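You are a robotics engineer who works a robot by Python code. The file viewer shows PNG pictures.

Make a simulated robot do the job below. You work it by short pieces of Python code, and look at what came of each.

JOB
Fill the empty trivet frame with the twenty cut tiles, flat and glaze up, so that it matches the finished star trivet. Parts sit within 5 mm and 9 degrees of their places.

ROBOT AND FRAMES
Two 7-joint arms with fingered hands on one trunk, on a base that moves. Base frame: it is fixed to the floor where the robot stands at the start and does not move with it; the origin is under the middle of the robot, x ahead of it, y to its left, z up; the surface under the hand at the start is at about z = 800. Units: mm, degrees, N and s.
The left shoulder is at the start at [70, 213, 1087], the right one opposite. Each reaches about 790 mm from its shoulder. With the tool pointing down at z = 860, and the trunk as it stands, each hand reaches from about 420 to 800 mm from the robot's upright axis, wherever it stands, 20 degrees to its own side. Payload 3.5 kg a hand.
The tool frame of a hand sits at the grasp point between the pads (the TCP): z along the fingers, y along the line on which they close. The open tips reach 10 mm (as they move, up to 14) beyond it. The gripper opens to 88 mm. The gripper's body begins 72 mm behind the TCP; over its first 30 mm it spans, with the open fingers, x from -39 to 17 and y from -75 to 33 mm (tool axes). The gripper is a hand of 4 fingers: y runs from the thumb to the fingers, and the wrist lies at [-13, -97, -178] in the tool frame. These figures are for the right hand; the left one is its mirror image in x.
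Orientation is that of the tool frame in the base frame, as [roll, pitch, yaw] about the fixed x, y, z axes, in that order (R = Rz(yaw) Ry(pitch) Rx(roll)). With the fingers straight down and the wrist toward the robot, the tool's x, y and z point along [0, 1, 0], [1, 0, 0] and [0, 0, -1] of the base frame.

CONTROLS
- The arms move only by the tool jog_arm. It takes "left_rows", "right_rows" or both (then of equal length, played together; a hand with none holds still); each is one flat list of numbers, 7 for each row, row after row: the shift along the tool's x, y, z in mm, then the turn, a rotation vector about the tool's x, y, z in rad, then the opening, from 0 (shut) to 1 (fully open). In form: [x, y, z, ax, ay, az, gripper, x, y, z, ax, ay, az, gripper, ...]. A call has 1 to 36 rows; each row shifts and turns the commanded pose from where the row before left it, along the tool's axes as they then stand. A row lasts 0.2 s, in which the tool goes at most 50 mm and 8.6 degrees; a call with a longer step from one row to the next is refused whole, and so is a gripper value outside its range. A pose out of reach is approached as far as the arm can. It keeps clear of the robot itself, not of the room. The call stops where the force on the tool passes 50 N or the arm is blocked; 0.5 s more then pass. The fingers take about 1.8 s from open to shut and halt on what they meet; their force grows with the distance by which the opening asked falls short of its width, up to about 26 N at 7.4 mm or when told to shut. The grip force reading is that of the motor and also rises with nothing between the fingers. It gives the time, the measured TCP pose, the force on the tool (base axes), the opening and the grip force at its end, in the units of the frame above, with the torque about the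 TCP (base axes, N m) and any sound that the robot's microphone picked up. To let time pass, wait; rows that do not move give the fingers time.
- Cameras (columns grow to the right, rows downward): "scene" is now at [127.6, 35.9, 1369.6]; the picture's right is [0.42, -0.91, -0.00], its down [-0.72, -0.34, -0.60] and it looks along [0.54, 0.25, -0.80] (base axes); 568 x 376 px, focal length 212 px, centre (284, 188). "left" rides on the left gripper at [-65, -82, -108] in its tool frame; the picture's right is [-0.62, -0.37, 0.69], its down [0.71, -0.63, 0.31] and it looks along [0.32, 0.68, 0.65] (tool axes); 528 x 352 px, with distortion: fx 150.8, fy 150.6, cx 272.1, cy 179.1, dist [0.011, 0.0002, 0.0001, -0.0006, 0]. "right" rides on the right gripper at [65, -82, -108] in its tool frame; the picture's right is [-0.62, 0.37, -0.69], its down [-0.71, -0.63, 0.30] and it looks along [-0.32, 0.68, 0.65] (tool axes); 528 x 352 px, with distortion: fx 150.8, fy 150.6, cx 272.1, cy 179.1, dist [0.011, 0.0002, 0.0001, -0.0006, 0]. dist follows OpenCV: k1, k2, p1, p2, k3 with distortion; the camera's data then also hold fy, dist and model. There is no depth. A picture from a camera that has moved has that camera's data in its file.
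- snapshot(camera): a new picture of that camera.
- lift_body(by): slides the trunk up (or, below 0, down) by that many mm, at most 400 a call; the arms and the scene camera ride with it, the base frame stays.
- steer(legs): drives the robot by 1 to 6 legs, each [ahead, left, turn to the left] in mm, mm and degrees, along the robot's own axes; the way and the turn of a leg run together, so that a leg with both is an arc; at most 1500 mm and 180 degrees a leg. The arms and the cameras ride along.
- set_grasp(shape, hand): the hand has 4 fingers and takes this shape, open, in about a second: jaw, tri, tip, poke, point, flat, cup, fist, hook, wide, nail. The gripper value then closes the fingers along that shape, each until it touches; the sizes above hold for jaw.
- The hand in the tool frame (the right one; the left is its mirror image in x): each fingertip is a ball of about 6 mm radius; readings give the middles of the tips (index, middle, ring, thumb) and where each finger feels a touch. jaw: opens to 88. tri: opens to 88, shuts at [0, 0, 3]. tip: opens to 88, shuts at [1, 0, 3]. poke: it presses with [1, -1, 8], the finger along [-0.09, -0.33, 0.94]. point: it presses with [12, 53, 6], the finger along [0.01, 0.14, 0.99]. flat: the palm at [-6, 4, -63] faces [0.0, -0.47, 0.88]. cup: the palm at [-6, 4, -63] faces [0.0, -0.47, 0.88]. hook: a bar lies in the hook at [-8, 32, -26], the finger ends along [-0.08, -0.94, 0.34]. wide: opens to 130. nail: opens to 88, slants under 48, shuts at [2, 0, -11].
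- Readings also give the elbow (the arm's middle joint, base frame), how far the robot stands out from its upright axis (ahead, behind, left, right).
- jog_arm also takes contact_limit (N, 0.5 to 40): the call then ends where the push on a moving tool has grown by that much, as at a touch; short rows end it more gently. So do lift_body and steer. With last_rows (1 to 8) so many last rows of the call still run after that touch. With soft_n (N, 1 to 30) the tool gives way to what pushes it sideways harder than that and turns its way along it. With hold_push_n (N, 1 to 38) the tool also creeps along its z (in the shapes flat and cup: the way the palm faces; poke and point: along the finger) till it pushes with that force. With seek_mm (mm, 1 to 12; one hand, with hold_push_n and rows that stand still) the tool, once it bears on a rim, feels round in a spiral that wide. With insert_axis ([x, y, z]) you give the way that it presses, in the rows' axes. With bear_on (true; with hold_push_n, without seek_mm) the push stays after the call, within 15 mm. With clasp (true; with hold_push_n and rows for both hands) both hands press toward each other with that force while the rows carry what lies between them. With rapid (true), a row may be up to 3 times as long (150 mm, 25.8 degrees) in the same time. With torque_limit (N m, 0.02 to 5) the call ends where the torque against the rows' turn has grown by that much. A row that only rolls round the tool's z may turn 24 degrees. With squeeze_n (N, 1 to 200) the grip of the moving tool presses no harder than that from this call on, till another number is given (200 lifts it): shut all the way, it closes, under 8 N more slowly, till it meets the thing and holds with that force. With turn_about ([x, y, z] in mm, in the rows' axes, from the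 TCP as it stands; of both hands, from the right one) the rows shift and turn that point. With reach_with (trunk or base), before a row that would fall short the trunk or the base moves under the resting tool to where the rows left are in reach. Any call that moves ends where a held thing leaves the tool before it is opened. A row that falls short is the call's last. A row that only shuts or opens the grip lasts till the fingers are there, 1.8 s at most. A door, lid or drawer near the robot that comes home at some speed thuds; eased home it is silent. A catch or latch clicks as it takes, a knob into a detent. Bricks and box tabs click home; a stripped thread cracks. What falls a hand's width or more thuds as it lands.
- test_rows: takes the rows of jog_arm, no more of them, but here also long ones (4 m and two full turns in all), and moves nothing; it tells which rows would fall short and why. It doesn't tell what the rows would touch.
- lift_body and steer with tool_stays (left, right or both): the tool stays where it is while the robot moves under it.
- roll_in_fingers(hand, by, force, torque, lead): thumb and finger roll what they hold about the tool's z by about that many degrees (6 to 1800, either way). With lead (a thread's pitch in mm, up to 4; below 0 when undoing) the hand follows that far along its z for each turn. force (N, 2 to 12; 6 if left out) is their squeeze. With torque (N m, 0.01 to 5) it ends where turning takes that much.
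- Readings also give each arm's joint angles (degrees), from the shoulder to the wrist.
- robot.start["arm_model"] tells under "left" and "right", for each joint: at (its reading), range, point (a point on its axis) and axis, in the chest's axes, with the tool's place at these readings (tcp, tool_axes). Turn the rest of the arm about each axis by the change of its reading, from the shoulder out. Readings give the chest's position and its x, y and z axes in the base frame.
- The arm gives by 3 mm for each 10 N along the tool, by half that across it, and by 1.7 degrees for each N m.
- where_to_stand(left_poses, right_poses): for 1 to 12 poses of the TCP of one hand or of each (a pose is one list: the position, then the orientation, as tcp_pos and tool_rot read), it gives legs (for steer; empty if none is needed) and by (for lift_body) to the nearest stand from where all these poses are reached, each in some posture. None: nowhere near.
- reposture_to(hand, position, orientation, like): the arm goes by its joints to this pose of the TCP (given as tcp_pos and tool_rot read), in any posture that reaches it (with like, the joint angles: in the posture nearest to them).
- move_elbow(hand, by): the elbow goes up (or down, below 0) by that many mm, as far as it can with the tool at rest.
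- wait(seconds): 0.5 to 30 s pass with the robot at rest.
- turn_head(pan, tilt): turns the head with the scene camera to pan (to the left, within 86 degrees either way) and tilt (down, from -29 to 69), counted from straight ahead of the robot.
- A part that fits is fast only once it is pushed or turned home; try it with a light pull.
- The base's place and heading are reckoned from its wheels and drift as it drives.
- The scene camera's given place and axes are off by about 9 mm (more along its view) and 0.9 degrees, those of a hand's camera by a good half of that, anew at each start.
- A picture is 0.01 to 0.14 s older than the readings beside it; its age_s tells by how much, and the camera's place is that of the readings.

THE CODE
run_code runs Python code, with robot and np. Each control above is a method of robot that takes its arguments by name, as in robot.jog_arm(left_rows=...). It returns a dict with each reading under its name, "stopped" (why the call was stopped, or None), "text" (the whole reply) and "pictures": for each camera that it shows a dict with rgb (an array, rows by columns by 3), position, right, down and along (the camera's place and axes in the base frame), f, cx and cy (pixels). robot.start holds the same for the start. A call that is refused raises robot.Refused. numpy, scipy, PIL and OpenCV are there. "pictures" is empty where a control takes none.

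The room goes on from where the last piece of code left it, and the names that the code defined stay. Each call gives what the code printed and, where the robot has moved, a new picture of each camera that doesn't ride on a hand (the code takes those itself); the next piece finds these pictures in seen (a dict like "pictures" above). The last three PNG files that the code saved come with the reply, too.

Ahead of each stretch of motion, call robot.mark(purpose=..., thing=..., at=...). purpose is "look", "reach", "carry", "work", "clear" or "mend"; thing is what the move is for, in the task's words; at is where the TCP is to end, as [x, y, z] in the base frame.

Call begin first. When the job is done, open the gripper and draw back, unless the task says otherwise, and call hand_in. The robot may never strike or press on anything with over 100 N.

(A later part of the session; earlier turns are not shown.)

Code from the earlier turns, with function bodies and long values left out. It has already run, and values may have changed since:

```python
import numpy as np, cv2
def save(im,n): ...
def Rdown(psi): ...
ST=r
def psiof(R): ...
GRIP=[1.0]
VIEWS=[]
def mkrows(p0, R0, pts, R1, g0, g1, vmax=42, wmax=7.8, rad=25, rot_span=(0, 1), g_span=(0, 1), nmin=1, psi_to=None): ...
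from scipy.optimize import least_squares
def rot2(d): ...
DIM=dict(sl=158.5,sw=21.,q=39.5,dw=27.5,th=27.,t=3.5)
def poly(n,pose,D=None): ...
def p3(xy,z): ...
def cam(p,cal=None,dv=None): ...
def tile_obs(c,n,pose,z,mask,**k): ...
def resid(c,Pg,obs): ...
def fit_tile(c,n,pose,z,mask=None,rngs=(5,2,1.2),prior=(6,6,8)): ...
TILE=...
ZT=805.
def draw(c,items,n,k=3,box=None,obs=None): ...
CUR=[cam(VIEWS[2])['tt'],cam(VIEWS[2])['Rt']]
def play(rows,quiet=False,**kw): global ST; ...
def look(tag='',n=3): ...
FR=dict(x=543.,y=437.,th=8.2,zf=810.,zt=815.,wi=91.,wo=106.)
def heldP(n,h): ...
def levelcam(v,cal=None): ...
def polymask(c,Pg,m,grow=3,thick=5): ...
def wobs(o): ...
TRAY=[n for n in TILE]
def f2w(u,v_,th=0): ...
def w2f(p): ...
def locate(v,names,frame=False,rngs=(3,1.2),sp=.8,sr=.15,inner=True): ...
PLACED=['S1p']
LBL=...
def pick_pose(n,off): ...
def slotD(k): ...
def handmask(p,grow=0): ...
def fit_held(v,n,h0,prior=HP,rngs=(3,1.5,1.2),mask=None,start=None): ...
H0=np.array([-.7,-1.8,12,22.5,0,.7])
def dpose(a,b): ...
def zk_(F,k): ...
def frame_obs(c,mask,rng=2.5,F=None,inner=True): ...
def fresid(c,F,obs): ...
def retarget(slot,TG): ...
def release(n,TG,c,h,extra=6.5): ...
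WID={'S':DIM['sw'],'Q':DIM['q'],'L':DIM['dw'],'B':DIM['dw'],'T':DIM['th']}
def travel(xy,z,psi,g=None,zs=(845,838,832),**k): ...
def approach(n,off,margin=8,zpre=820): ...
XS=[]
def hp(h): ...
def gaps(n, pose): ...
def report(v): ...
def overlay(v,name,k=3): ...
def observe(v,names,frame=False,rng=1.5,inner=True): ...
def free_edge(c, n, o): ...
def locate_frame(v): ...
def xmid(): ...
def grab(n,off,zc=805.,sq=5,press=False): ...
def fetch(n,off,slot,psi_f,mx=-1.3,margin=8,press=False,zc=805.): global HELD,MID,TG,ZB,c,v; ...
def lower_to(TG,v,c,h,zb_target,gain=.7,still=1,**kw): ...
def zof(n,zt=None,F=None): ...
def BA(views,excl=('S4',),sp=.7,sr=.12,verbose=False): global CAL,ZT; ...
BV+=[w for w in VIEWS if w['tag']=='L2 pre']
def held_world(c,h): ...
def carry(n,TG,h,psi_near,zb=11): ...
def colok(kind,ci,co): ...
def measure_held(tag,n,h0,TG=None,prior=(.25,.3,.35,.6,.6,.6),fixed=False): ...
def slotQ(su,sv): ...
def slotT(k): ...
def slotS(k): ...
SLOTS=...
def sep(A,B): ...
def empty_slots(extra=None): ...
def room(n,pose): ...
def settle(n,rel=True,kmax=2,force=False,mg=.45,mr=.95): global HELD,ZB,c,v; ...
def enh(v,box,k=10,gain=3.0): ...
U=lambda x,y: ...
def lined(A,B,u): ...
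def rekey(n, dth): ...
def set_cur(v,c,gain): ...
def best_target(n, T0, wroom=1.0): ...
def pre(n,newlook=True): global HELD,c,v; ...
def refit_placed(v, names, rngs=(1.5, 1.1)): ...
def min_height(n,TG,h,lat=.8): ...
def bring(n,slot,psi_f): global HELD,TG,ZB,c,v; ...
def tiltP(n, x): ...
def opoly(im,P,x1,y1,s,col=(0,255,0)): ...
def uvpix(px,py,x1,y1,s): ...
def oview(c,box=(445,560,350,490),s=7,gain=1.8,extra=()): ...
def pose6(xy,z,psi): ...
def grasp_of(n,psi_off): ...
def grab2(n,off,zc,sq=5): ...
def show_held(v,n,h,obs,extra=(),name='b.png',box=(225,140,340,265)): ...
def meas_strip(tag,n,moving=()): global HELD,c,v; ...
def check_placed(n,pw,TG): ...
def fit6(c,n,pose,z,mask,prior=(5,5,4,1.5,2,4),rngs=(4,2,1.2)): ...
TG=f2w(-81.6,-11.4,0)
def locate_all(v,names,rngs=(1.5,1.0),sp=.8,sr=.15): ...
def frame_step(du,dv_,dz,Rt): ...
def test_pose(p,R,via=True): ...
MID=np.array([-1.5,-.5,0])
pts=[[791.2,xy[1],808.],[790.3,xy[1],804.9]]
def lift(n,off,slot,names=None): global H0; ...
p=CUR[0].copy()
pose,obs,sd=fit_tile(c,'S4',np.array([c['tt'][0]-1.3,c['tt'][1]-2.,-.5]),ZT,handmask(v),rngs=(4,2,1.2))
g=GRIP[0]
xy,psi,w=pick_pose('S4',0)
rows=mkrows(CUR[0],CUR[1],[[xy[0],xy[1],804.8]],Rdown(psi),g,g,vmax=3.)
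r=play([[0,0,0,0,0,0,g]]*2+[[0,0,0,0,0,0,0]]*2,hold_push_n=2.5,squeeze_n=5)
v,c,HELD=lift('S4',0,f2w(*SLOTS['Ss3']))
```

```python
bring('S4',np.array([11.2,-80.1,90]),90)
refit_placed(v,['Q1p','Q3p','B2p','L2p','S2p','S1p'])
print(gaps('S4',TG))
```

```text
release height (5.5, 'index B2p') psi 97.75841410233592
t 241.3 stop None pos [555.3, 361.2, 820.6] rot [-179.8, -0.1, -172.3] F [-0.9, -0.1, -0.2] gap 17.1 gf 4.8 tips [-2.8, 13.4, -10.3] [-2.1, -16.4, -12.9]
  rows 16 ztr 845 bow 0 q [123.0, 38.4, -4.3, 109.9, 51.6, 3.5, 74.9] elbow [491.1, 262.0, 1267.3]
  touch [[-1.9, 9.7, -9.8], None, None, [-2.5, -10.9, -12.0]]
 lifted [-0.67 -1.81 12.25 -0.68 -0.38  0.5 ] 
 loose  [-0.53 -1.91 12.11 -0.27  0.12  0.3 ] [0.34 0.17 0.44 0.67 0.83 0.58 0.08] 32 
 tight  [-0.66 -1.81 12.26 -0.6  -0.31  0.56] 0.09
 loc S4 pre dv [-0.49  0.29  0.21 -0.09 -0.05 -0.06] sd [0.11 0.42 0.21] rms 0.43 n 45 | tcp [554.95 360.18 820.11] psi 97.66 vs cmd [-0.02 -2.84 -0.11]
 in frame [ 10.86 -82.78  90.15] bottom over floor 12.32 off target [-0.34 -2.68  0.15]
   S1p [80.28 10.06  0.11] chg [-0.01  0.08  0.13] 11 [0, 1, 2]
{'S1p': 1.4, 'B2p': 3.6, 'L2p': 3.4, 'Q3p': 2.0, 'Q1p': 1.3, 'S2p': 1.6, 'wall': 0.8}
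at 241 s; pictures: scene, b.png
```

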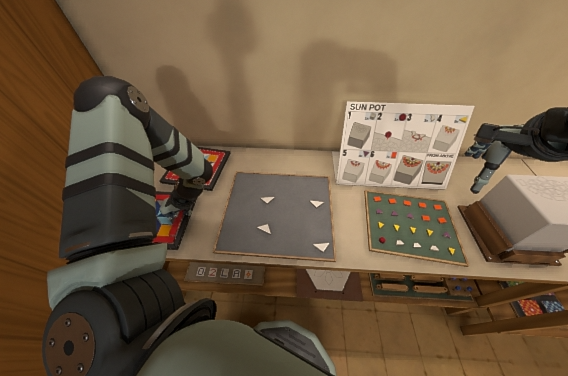

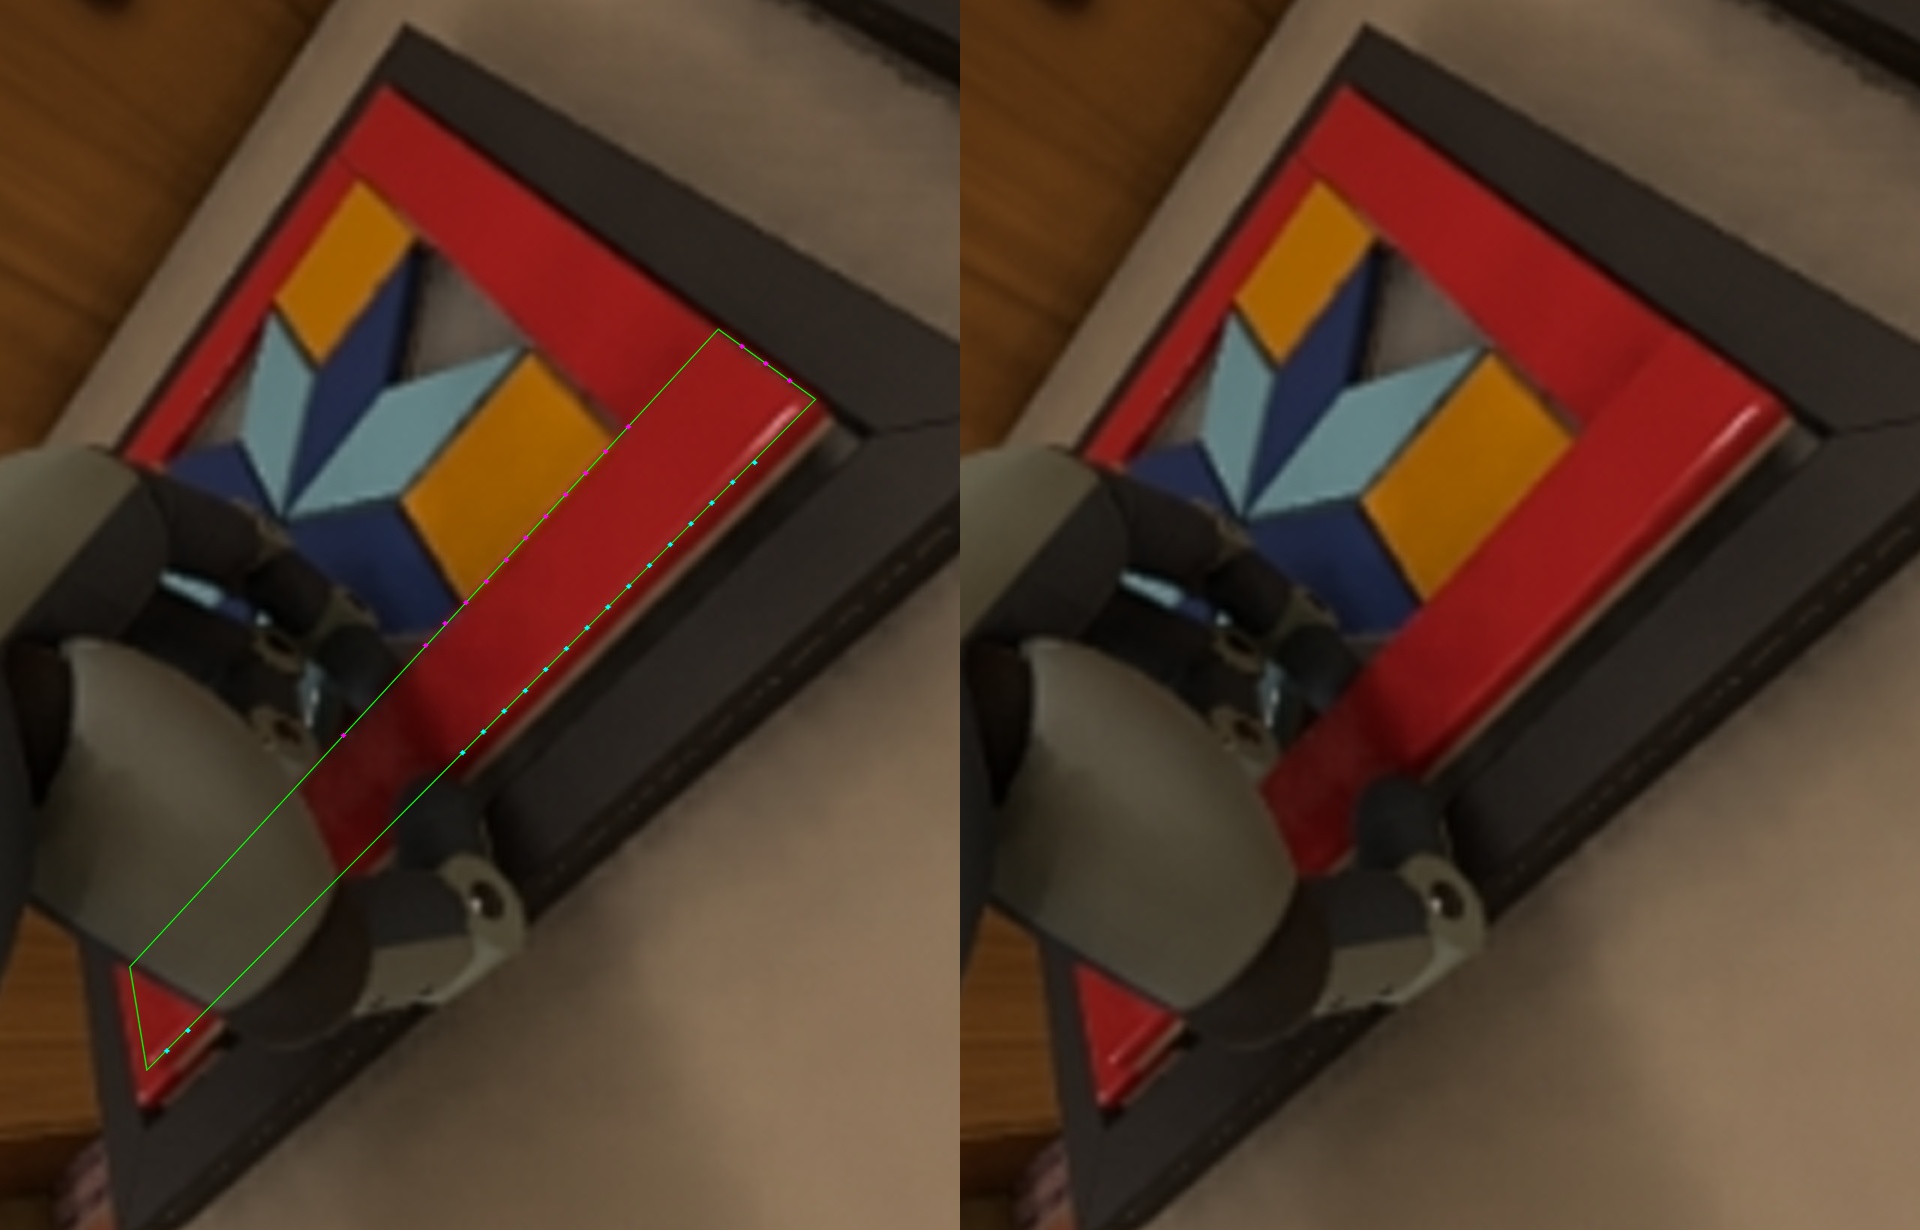

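```python
c,_=locate_all(v,PLACED); v['dv']=np.r_[c['tt']-cam(v,dv=np.zeros(6))['tt'],v['dv'][3:]]
HELD=np.array([-.64,-1.83,12.22,-.55,-.25,.45])
TG=f2w(11.35,-80.55,90)
r=lower_to(TG,v,c,HELD,6.0,gain=.7)
def meas_strip(tag,n,moving=(),prior=(.2,.4,.3,2,2,.5)):
    global v,c,HELD
    v=look(tag); h,obs,sd=fit_held(v,n,HELD,prior=prior,rngs=(2.,1.)); print(' held',h.round(2),'chg',(h-HELD).round(2),sd[-1].round(2),len(obs)); HELD=h
    v['mask']=polymask(levelcam(v),heldP(n,h),handmask(v),grow=1,thick=7); v['hobs']=obs; v['h']=h
    names=[k for k in PLACED if k not in moving]
    c=locate(v,names,True,rngs=(6,3,1.3)); c,_=locate_all(v,names); CUR[:]=[c['tt'],c['Rt']]
    pw,zb,Rw=held_world(c,HELD); print(' in frame',w2f(pw).round(2),'zb',round(zb-FR['zf'],2),'left(hand) end dz',round(Rw[2,1]*78.5,2),gaps(n,pw),ST.get('left_touch'))
    show_held(v,n,h,obs); return pw
pw=meas_strip('S4 low','S4',prior=(.15,.3,.2,.6,.6,.3))
```

```text
loc all dv [-0.34  0.28 -0.01 -0.01  0.07 -0.02] sd [0.09 0.33 0.19] rms 0.64 62 tcp [555.09 360.17 819.88] 97.7
t 242.1 stop None pos [556.9, 363.8, 812.5] rot [-179.7, -0.1, -172.3] F [0.1, -0.5, 0.1] gap 17.1 gf 4.8 tips [-2.8, 13.4, -10.3] [-2.1, -16.4, -12.9]
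 held [-0.68 -1.88 12.18 -0.45 -0.19  0.44] chg [-0.04 -0.05 -0.04  0.1   0.06 -0.01] 0.21 32
 loc S4 low dv [-1.99 -0.39  0.55  0.02 -0.03  0.06] sd [0.1  0.42 0.19] rms 0.62 n 46 | tcp [555.05 362.32 813.11] psi 97.63 vs cmd [-0.11 -0.19 -0.64]
 loc all dv [-1.87 -0.34  0.32  0.07  0.09  0.12] sd [0.09 0.31 0.17] rms 0.76 65 tcp [555.17 362.37 812.89] 97.68
 in frame [ 11.38 -80.71  90.16] zb 5.09 left(hand) end dz -0.07 {'S1p': 1.8, 'B2p': 4.2, 'L2p': 4.1, 'Q3p': 2.4, 'Q1p': 2.1, 'S2p': 1.8, 'wall': -0.1} [[-1.7, 10.4, -10.1], None, None, [-2.2, -10.8, -12.4]]
at 242 s; pictures: scene, b.png
```

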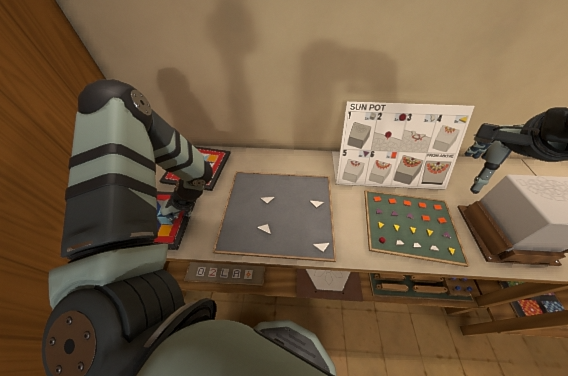

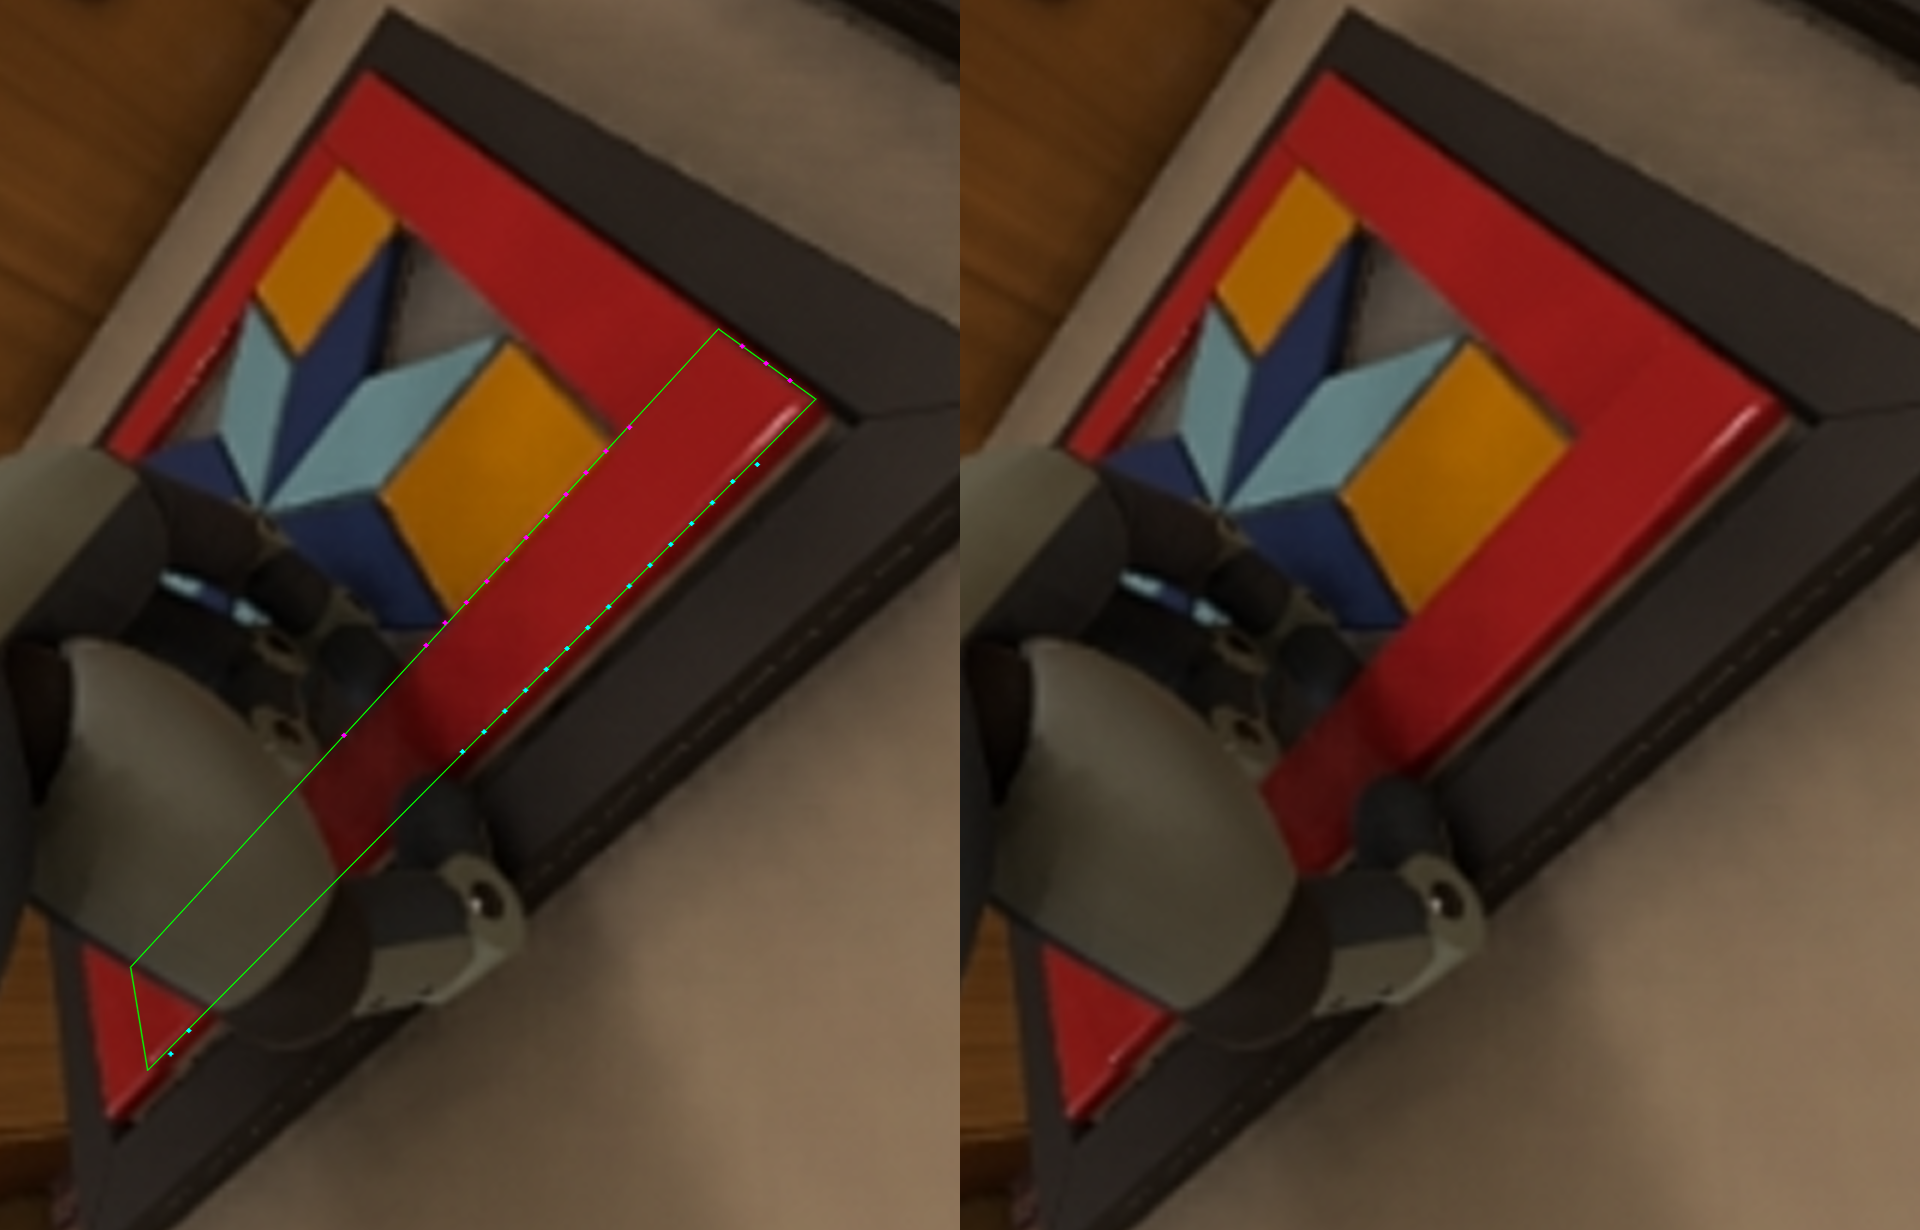

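```python
g=GRIP[0]; Rt=c['Rt']
r=play([frame_step(0,.8,0,Rt)+[0,0,0,g],[0,0,0,0,0,0,g]])
pw=meas_strip('S4 in','S4',prior=(.15,.3,.2,.6,.6,.3)); gp=gaps('S4',pw)
if gp['wall']>.35 and min(x for k,x in gp.items() if k!='wall')>.3:
    v,c=release('S4',f2w(*SLOTS['Ss3']),c,HELD,extra=6); BV.append(v); print(gaps('S4',TILE['S4p']),room('S4',TILE['S4p']))
```

```text
t 242.6 stop None pos [555.5, 364.5, 812.1] rot [-179.8, -0.1, -172.3] F [0.0, -0.7, -0.1] gap 17.1 gf 4.7 tips [-2.8, 13.4, -10.3] [-2.1, -16.4, -12.9]
 held [-0.65 -2.04 12.21 -0.57 -0.24  0.45] chg [ 0.02 -0.16  0.03 -0.13 -0.05  0.01] 0.2 31
 loc S4 in dv [-0.48 -1.01 -0.06 -0.09 -0.01 -0.03] sd [0.1  0.44 0.19] rms 0.59 n 45 | tcp [554.29 363.55 812.67] psi 97.65 vs cmd [-0.78  0.39 -0.22]
 loc all dv [-0.35 -1.14 -0.25 -0.01  0.1   0.01] sd [0.09 0.31 0.17] rms 0.63 64 tcp [554.41 363.42 812.48] 97.69
 in frame [ 10.93 -79.56  90.04] zb 4.71 left(hand) end dz -0.05 {'S1p': 0.8, 'B2p': 3.0, 'L2p': 2.9, 'Q3p': 1.4, 'Q1p': 0.8, 'S2p': 1.4, 'wall': 1.2} [[-1.5, 10.1, -9.2], None, None, [-2.4, -11.3, -12.0]]
t 244.2 stop None pos [555.6, 364.8, 812.2] rot [-179.8, -0.1, -172.3] F [-0.5, -0.2, 0.2] gap 25.7 gf 0.1 tips [-0.7, 19.4, -10.0] [-2.2, -20.6, -10.6]
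 loc S4 released dv [-0.4  -1.   -0.06 -0.12 -0.04 -0.03] sd [0.1  0.39 0.19] rms 0.6 n 48 | tcp [554.32 363.92 812.77] psi 97.68 vs cmd [-0.09  0.5   0.29]
 placed S4p [ 10.7  -79.74  89.49] off target [ 0.1   0.61 -0.51] vs held [-0.24 -0.18 -0.55] sd [0.2  0.19 0.39 0.12] 9
{'S1p': 1.5, 'B2p': 3.4, 'L2p': 2.7, 'Q3p': 2.1, 'Q1p': 0.4, 'S2p': 1.0, 'wall': 0.4} {'Tt3': 1.0}
at 244 s; pictures: scene, b.png, c.png
```

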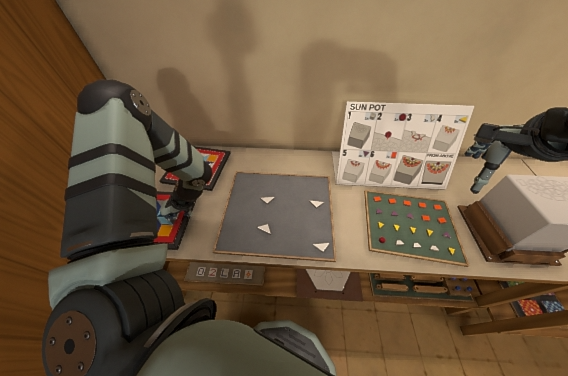

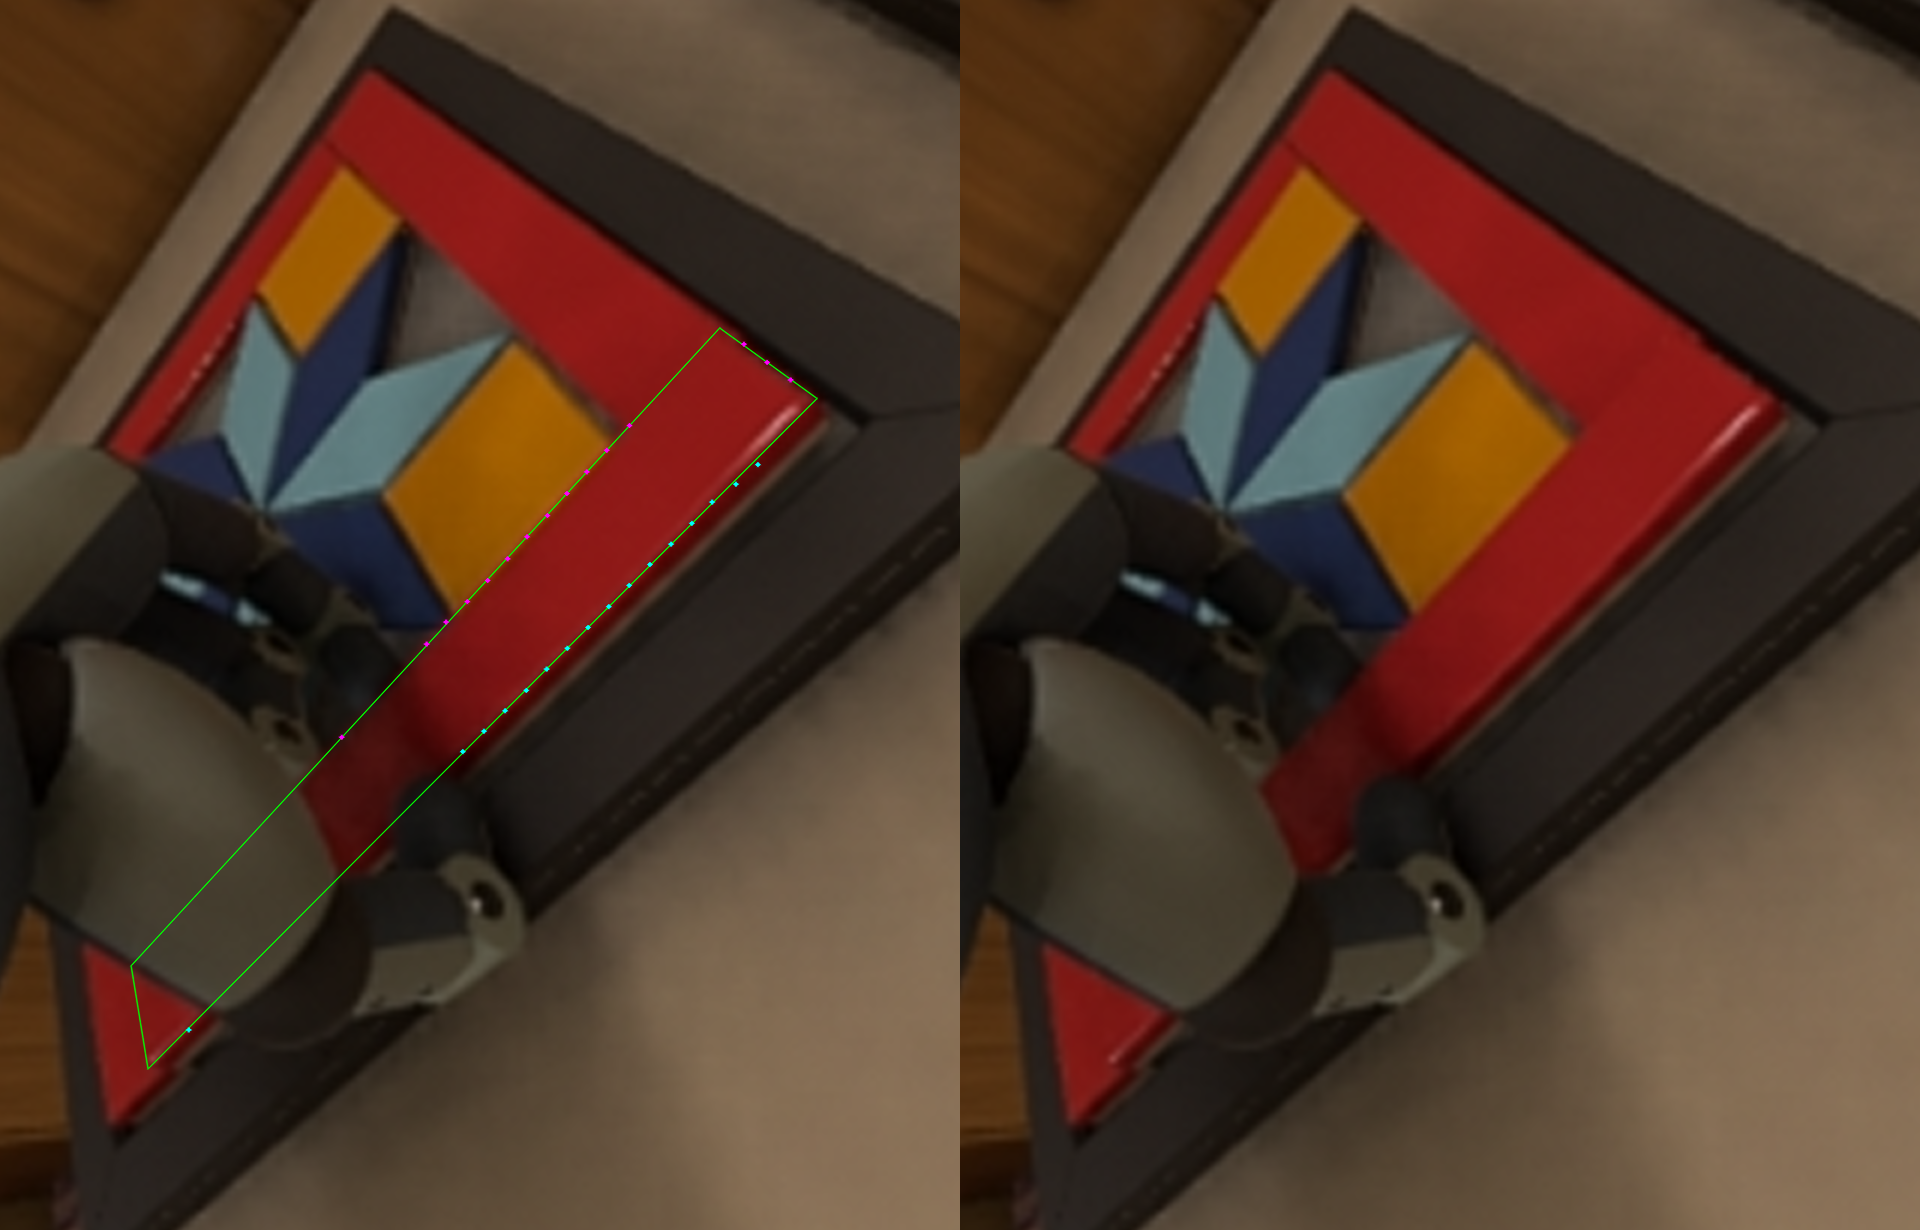

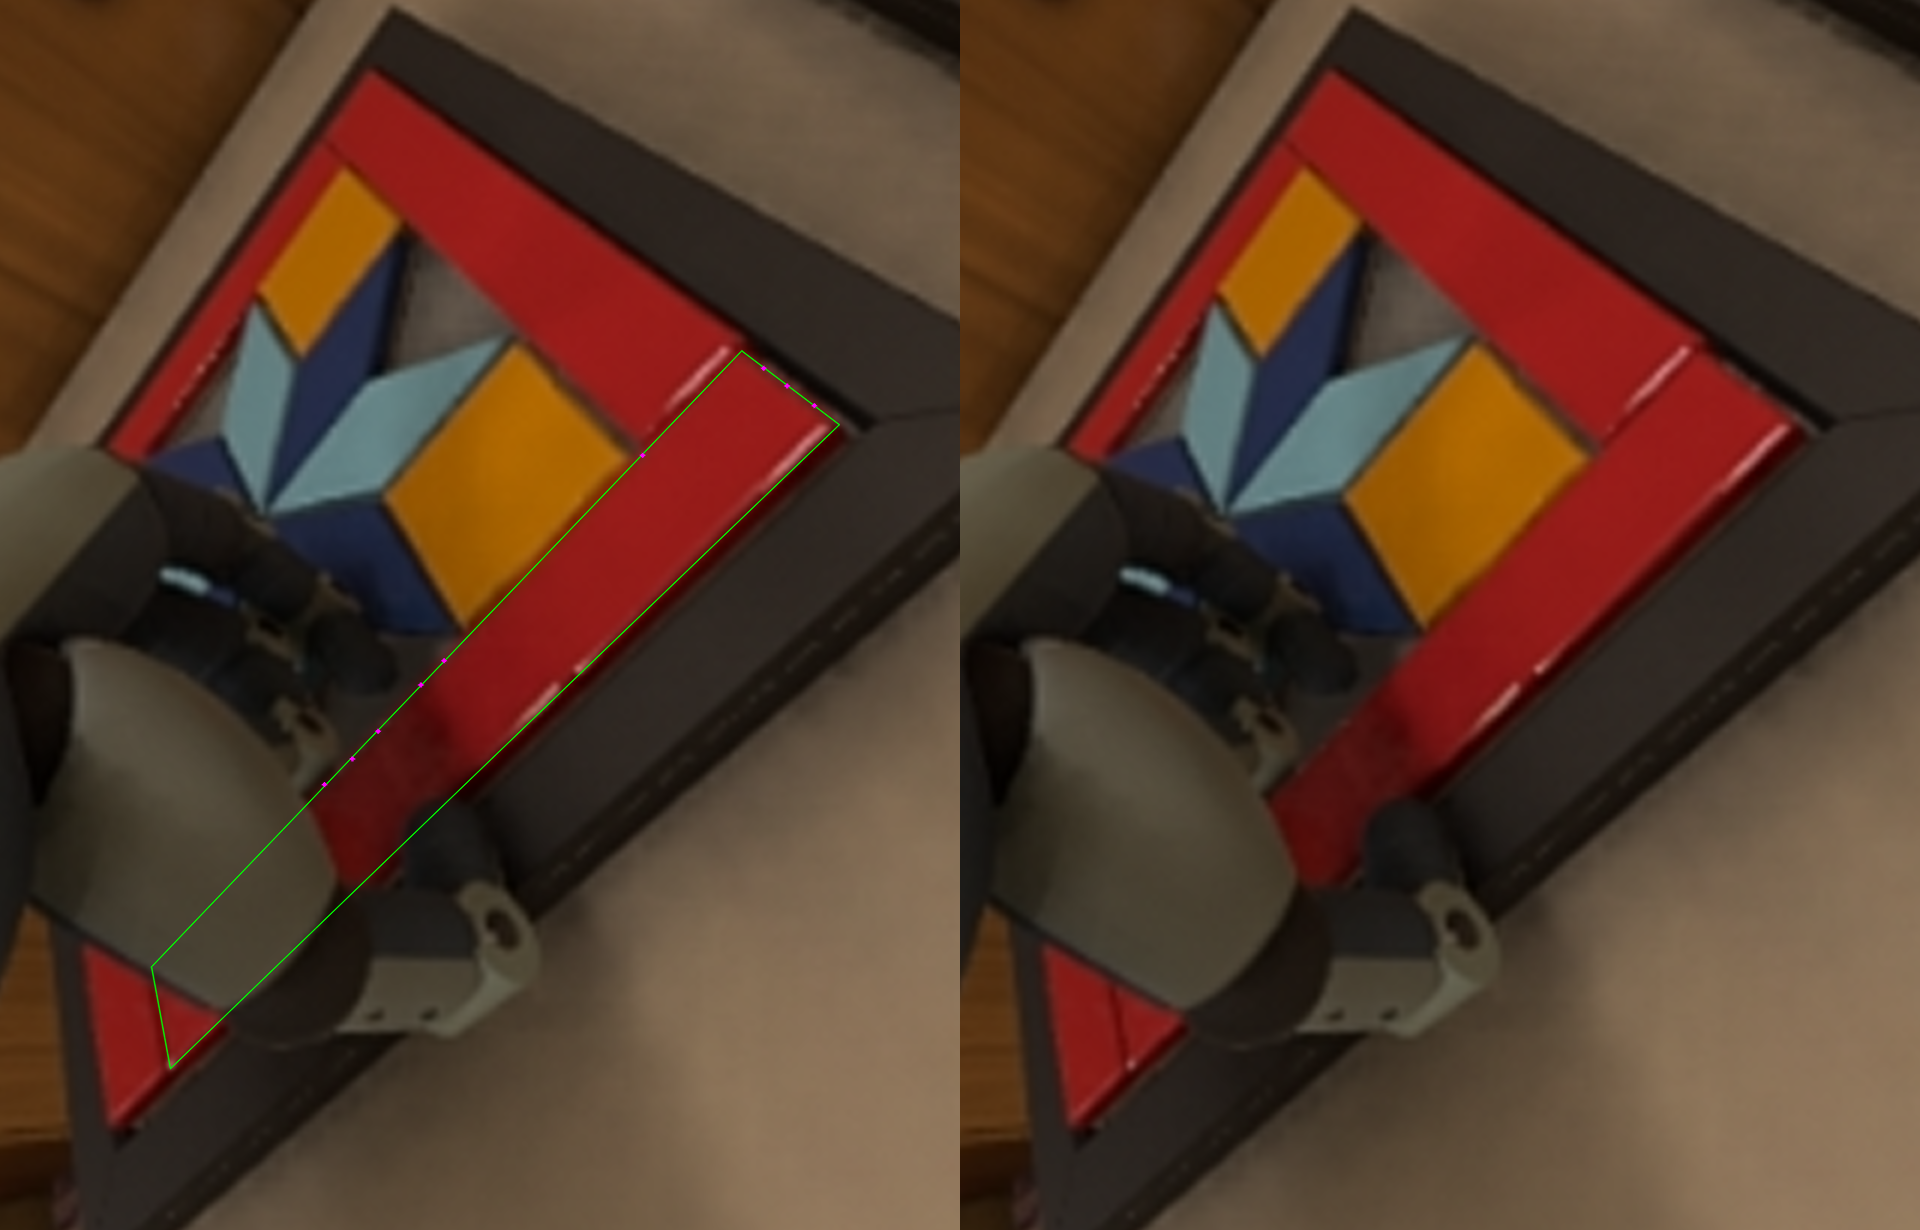

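```python
A=np.array([np.r_[w['gap'],w['tips'][0],w['tips'][3]] for w in VIEWS if 'tips' in w and 'gap' in w])
A=np.unique(A.round(2),axis=0)
for lo,hi in ((14,19),(20,26),(26,31),(31,36.5)):
    m=(A[:,0]>lo)&(A[:,0]<hi); print(lo,hi,m.sum(),A[m].mean(0).round(2),A[m].std(0).round(2))
for k in ('Tt0','Tt1','Tt2','Tt3'):
    T=best_target('T1',f2w(*SLOTS[k])); print(k,w2f(T).round(2))
T=f2w(*SLOTS['Tt3'])
for ps in (-83,-60):
    rows=mkrows(CUR[0],CUR[1],[[CUR[0][0],CUR[0][1],845],[690,-90,845]],Rdown(2),GRIP[0],GRIP[0],vmax=46)
    rows2=mkrows(np.array([690,-90,845.]),Rdown(2),[[T[0],T[1],845],[T[0],T[1],816]],Rdown(ps),GRIP[0],GRIP[0],vmax=46)
    print(ps,len(rows)+len(rows2),robot.test_rows(left_rows=[float(x) for x in np.r_[rows,rows2][:36].ravel()])['text'][:400])
```

```text
14 19 14 [ 16.4   -2.09  13.55 -10.35  -2.24 -15.86 -11.76] [0.83 0.43 0.67 0.52 0.65 0.61 0.74]
20 26 21 [ 22.23  -1.98  17.24 -10.49  -1.94 -18.91 -11.07] [0.94 0.44 0.62 0.63 0.43 0.61 0.59]
26 31 8 [ 28.31  -1.26  20.07 -10.44  -1.18 -21.22 -11.66] [1.05 0.52 0.87 0.72 0.4  0.61 0.5 ]
31 36.5 26 [ 33.71  -1.1   22.65 -10.55  -1.08 -23.7  -11.26] [1.19 0.41 1.01 0.79 0.54 0.76 0.55]
 target shift [0.38 1.04 0.55] gaps {'S1p': 1.3, 'L1p': 1.3, 'B1p': 1.6, 'Q3p': 4.1, 'Q2p': 2.6} room {}
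Tt0 [59.68  1.04  0.55]
 target shift [-0.3  -0.74  0.04] gaps {'L4p': 1.8, 'B3p': 2.0, 'Q2p': 4.1, 'Q4p': 2.4, 'S3p': 1.6} room {}
Tt1 [-0.3  58.56 90.04]
 target shift [-0.4  -0.15  0.33] gaps {'L3p': 1.1, 'B4p': 1.1, 'Q1p': 3.2, 'Q4p': 2.4, 'S2p': 1.0} room {}
Tt2 [-59.7   -0.15 180.33]
 target shift [ 0.42  0.37 -0.18] gaps {'B2p': 1.7, 'L2p': 1.6, 'Q3p': 2.8, 'Q1p': 3.7, 'S4p': 1.5} room {}
Tt3 [  0.42 -58.93 269.82]
-83 29 every row is in reach
left fingertips at the last pose, as now bent (base frame): [[545.0, 364.0, 826.0], [550.0, 387.0, 856.0], [564.0, 391.0, 863.0], [540.0, 403.0, 827.0]]
-60 29 every row is in reach
left fingertips at the last pose, as now bent (base frame): [[552.0, 366.0, 826.0], [548.0, 389.0, 856.0], [559.0, 399.0, 863.0], [532.0, 399.0, 827.0]]
at 244 s; pictures: scene
```

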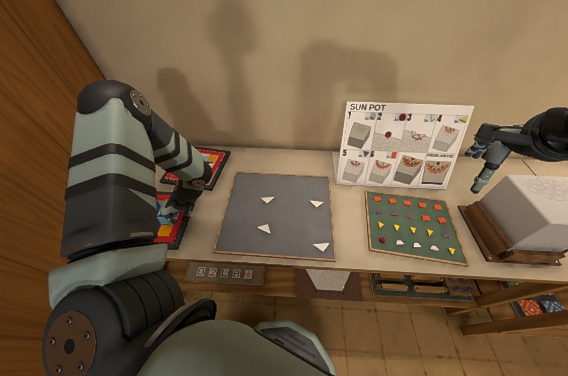

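```python
def tri_in(n,off,margin=7.5,zs=808.3,mx=-1.7):
    global MID,v,c
    MID=np.array([mx,-.8,0])
    xy,psi,w=pick_pose(n,off)
    robot.mark(purpose='reach',thing=LBL[n[0]],at=[float(xy[0]),float(xy[1]),804.5])
    travel(xy,820,psi,g=(w+margin)/88,rot_span=(.06,.92),g_span=(.08,.6),vmax=46)
    for k in range(2):
        v=look(n+' above'); hm=handmask(v); v['dv']=np.zeros(6)
        c=locate(v,[n],rngs=(5,2,1.2),sp=.8,sr=.1)
        oth=[t for t in TRAY if t!=n]
        pose,obs,sd=fit_tile(c,n,TILE[n],ZT,hm,rngs=(3,2,1.2)); print(' tile',n,pose.round(2),'moved',(pose-TILE[n]).round(2),sd.round(2),len(obs)); TILE[n]=pose
        xy,psi,w=pick_pose(n,off); e=rot2(-psi)@(c['tt'][:2]-xy); print(' hand off aim (fwd,left)',e.round(2),'z',c['tt'][2].round(2),'dpsi',round((psiof(c['Rt'])-psi+180)%360-180,2),'fk z',ST['left_tcp_pos'][2])
        if k==0:
            set_cur(v,c,.8); g=GRIP[0]
            rows=mkrows(CUR[0],CUR[1],[[xy[0],xy[1],814.5],[xy[0],xy[1],zs]],Rdown(psi),g,g,vmax=5,rad=3,rot_span=(0,.5))
            r=play(np.r_[rows,[[0,0,0,0,0,0,g]]]); print(r.get('left_touch'))
    draw(c,[p3(poly(n,TILE[n]),ZT)],'a.png',10,(235,150,335,265),obs)
CUR[:]=[c['tt'],c['Rt']]
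tri_in('T1',0)
```

```text
t 247.7 stop None pos [672.1, 87.7, 817.9] rot [179.9, -0.4, 103.8] F [-0.5, -0.4, -0.1] gap 32.5 gf 0.0 tips [-0.8, 23.3, -10.1] [-1.5, -23.4, -11.1]
  rows 15 ztr 845 bow 0 q [117.5, 14.9, 12.8, 111.6, 32.3, 28.7, 22.8] elbow [520.1, 134.2, 1271.5]
 loc T1 above dv [-0.52 -0.23 -0.77 -0.01 -0.    0.01] sd [0.41 0.49 0.62] rms 0.35 n 10 | tcp [671.35  86.9  817.26] psi 13.85 vs cmd [ 1.31  0.26 -2.74]
 tile T1 [673.91  85.95  13.41] moved [-0.04  0.09 -0.44] [0.09 0.18 0.4  0.1 ] 10
 hand off aim (fwd,left) [ 1.34 -0.18] z 817.26 dpsi 0.44 fk z 817.9
t 248.4 stop None pos [670.4, 87.5, 808.0] rot [-180.0, 0.1, 103.4] F [0.1, -0.3, 1.0] gap 32.5 gf 0.0 tips [-0.8, 23.3, -10.1] [-1.5, -23.4, -11.1]
None
 loc T1 above dv [-0.73  0.36 -0.68 -0.    0.01 -0.01] sd [0.43 0.5  0.61] rms 0.34 n 10 | tcp [669.05  86.37 809.94] psi 13.39 vs cmd [-0.95 -0.4   1.64]
 tile T1 [673.97  85.82  13.69] moved [ 0.06 -0.13  0.29] [0.11 0.19 0.48 0.06] 10
 hand off aim (fwd,left) [-1.04 -0.  ] z 809.94 dpsi -0.3 fk z 808.0
at 248 s; pictures: scene, a.png
```

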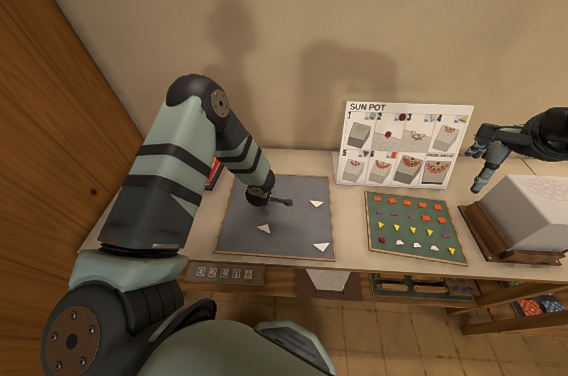

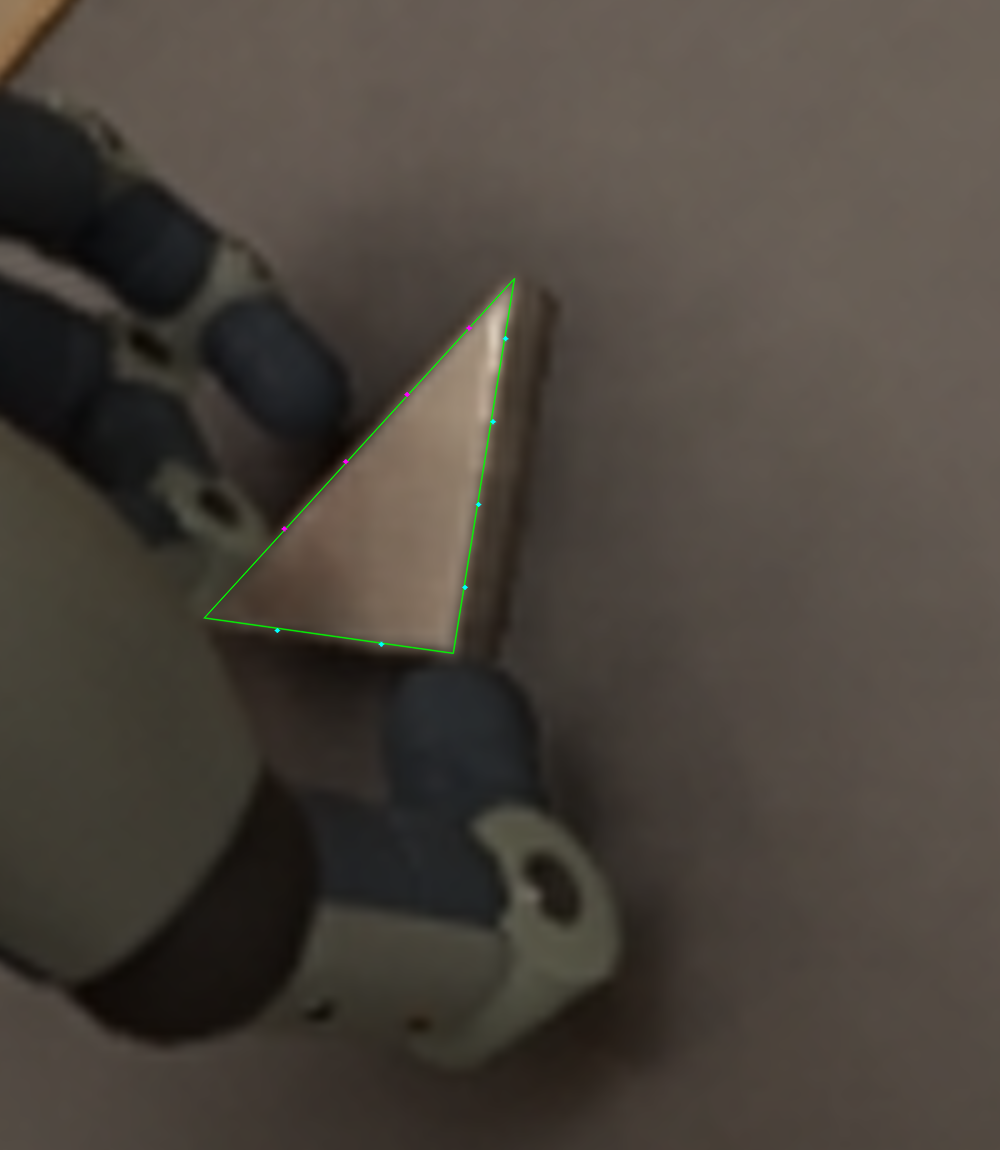

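```python
def locate_free(v,names,key,sp=.8,sr=.1,pr=(1.,1.,1.5)):
    # camera shift and the tiles' places together: the tiles' sizes give the height
    hm=v.get('mask',handmask(v)); dv=v.get('dv',np.zeros(6)).copy(); P={n:TILE[n].copy() for n in names}
    for rg in (4,2,1.2):
        c=cam(v,dv=dv); O={n:tile_obs(c,n,P[n],ZT,hm,rng=rg) for n in names}; ns=[n for n in names if len(O[n])>=4]
        def f(x):
            c=cam(v,dv=x[:6]); out=[x[:6]/([sp]*3+[sr]*3)]
            for i,n in enumerate(ns):
                p=x[6+3*i:9+3*i]; out+=[(p-TILE[n])/pr,resid(c,p3(poly(n,p),ZT),O[n])*np.array([wobs(o) for o in O[n]])*.8]
            return np.concatenate(out)
        s=least_squares(f,np.r_[dv,np.concatenate([P[n] for n in ns])],loss='soft_l1',f_scale=1.5); dv=s.x[:6]
        for i,n in enumerate(ns): P[n]=s.x[6+3*i:9+3*i]
    v['dv']=dv; c=cam(v); sd=np.sqrt(np.diag(np.linalg.inv(s.jac.T@s.jac)))
    print(' free loc dv',dv.round(2),'sd',sd[:3].round(2),'tcp',c['tt'].round(2),{n:(P[n]-TILE[n]).round(2) for n in ns})
    for n in ns: TILE[n]=P[n]
    return c
def aim_err(c,n,off):
    xy,psi,w=pick_pose(n,off); e=rot2(-psi)@(c['tt'][:2]-xy); print(' hand off aim (fwd,left)',e.round(2),'z',c['tt'][2].round(2),'dpsi',round((psiof(c['Rt'])-psi+180)%360-180,2),'fk z',ST['left_tcp_pos'][2]); return e
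c=locate_free(v,TRAY,'T1'); aim_err(c,'T1',0)
def ball(c,t,r=6):
    P=c['tt']+c['Rt']@np.array(t); d=P-c['position']; d/=np.linalg.norm(d); a=np.cross(d,[0,0,1]); a/=np.linalg.norm(a); b=np.cross(d,a)
    return np.array([P+r*(np.cos(x)*a+np.sin(x)*b) for x in np.linspace(0,2*np.pi,16,endpoint=False)])
im=draw(c,[p3(poly('T1',TILE['T1']),ZT),ball(c,[-1.1,-23.4,-11.25]),ball(c,[-1.1,22.4,-10.5])],None,12,(240,160,310,250)); save((255*(im/255.)**.6).astype(np.uint8),'a.png')
```

```text
free loc dv [-0.39  0.09 -0.85 -0.    0.01 -0.01] sd [0.62 0.55 0.58] tcp [669.38  86.09 809.77] {'T1': array([ 0.22, -0.39,  0.  ]), 'T2': array([ 0.37,  0.24, -0.18])}
 hand off aim (fwd,left) [-0.91  0.08] z 809.77 dpsi -0.31 fk z 808.0
at 248 s; pictures: a.png
```

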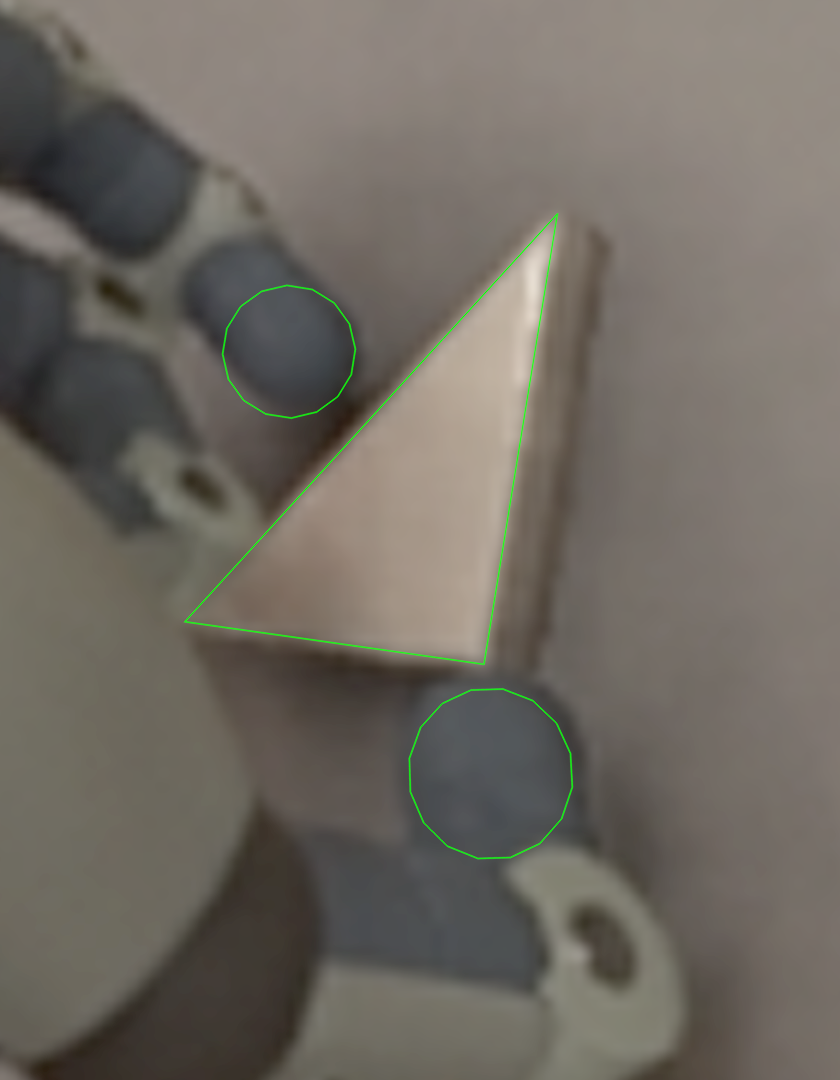

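```python
def tri_close(n,off,sq=4,zc=804.9):
    global v,c
    set_cur(v,c,.6); g=GRIP[0]; xy,psi,w=pick_pose(n,off)
    rows=mkrows(CUR[0],CUR[1],[[xy[0],xy[1],zc]],Rdown(psi),g,g,vmax=3.5)
    r=play(rows,quiet=True)
    r=play([[0,0,0,0,0,0,g]]*2+[[0,0,0,0,0,0,0]]*2,hold_push_n=2.,squeeze_n=sq); CUR[0]=np.r_[xy,r['left_tcp_pos'][2]-.3]; print('  touch',r.get('left_touch'))
    return r
r=tri_close('T1',0)
v=look('T1 shut'); H0=np.array([-.7+DIM['th']/6,MID[0],12.,0,0,.7]); h,obs,sd=fit_held(v,'T1',H0,rngs=(4,2,1.5)); print(h.round(2),sd.round(2),len(obs))
show_held(v,'T1',h,obs)
```

```text
t 251.4 stop None pos [670.5, 86.9, 803.2] rot [-180.0, 0.1, 103.8] F [-0.3, -0.9, 2.9] gap 22.4 gf 4.0 tips [-2.1, 17.8, -9.8] [-0.8, -19.1, -12.7]
  touch [[-2.3, 12.9, -8.1], None, None, [-0.1, -14.2, -9.7]]
[ 3.48 -1.16 12.5  -2.77  0.83 -0.62] [0.37 0.35 0.48 0.91 1.   1.05 0.08] 14
at 251 s; pictures: scene, b.png
```

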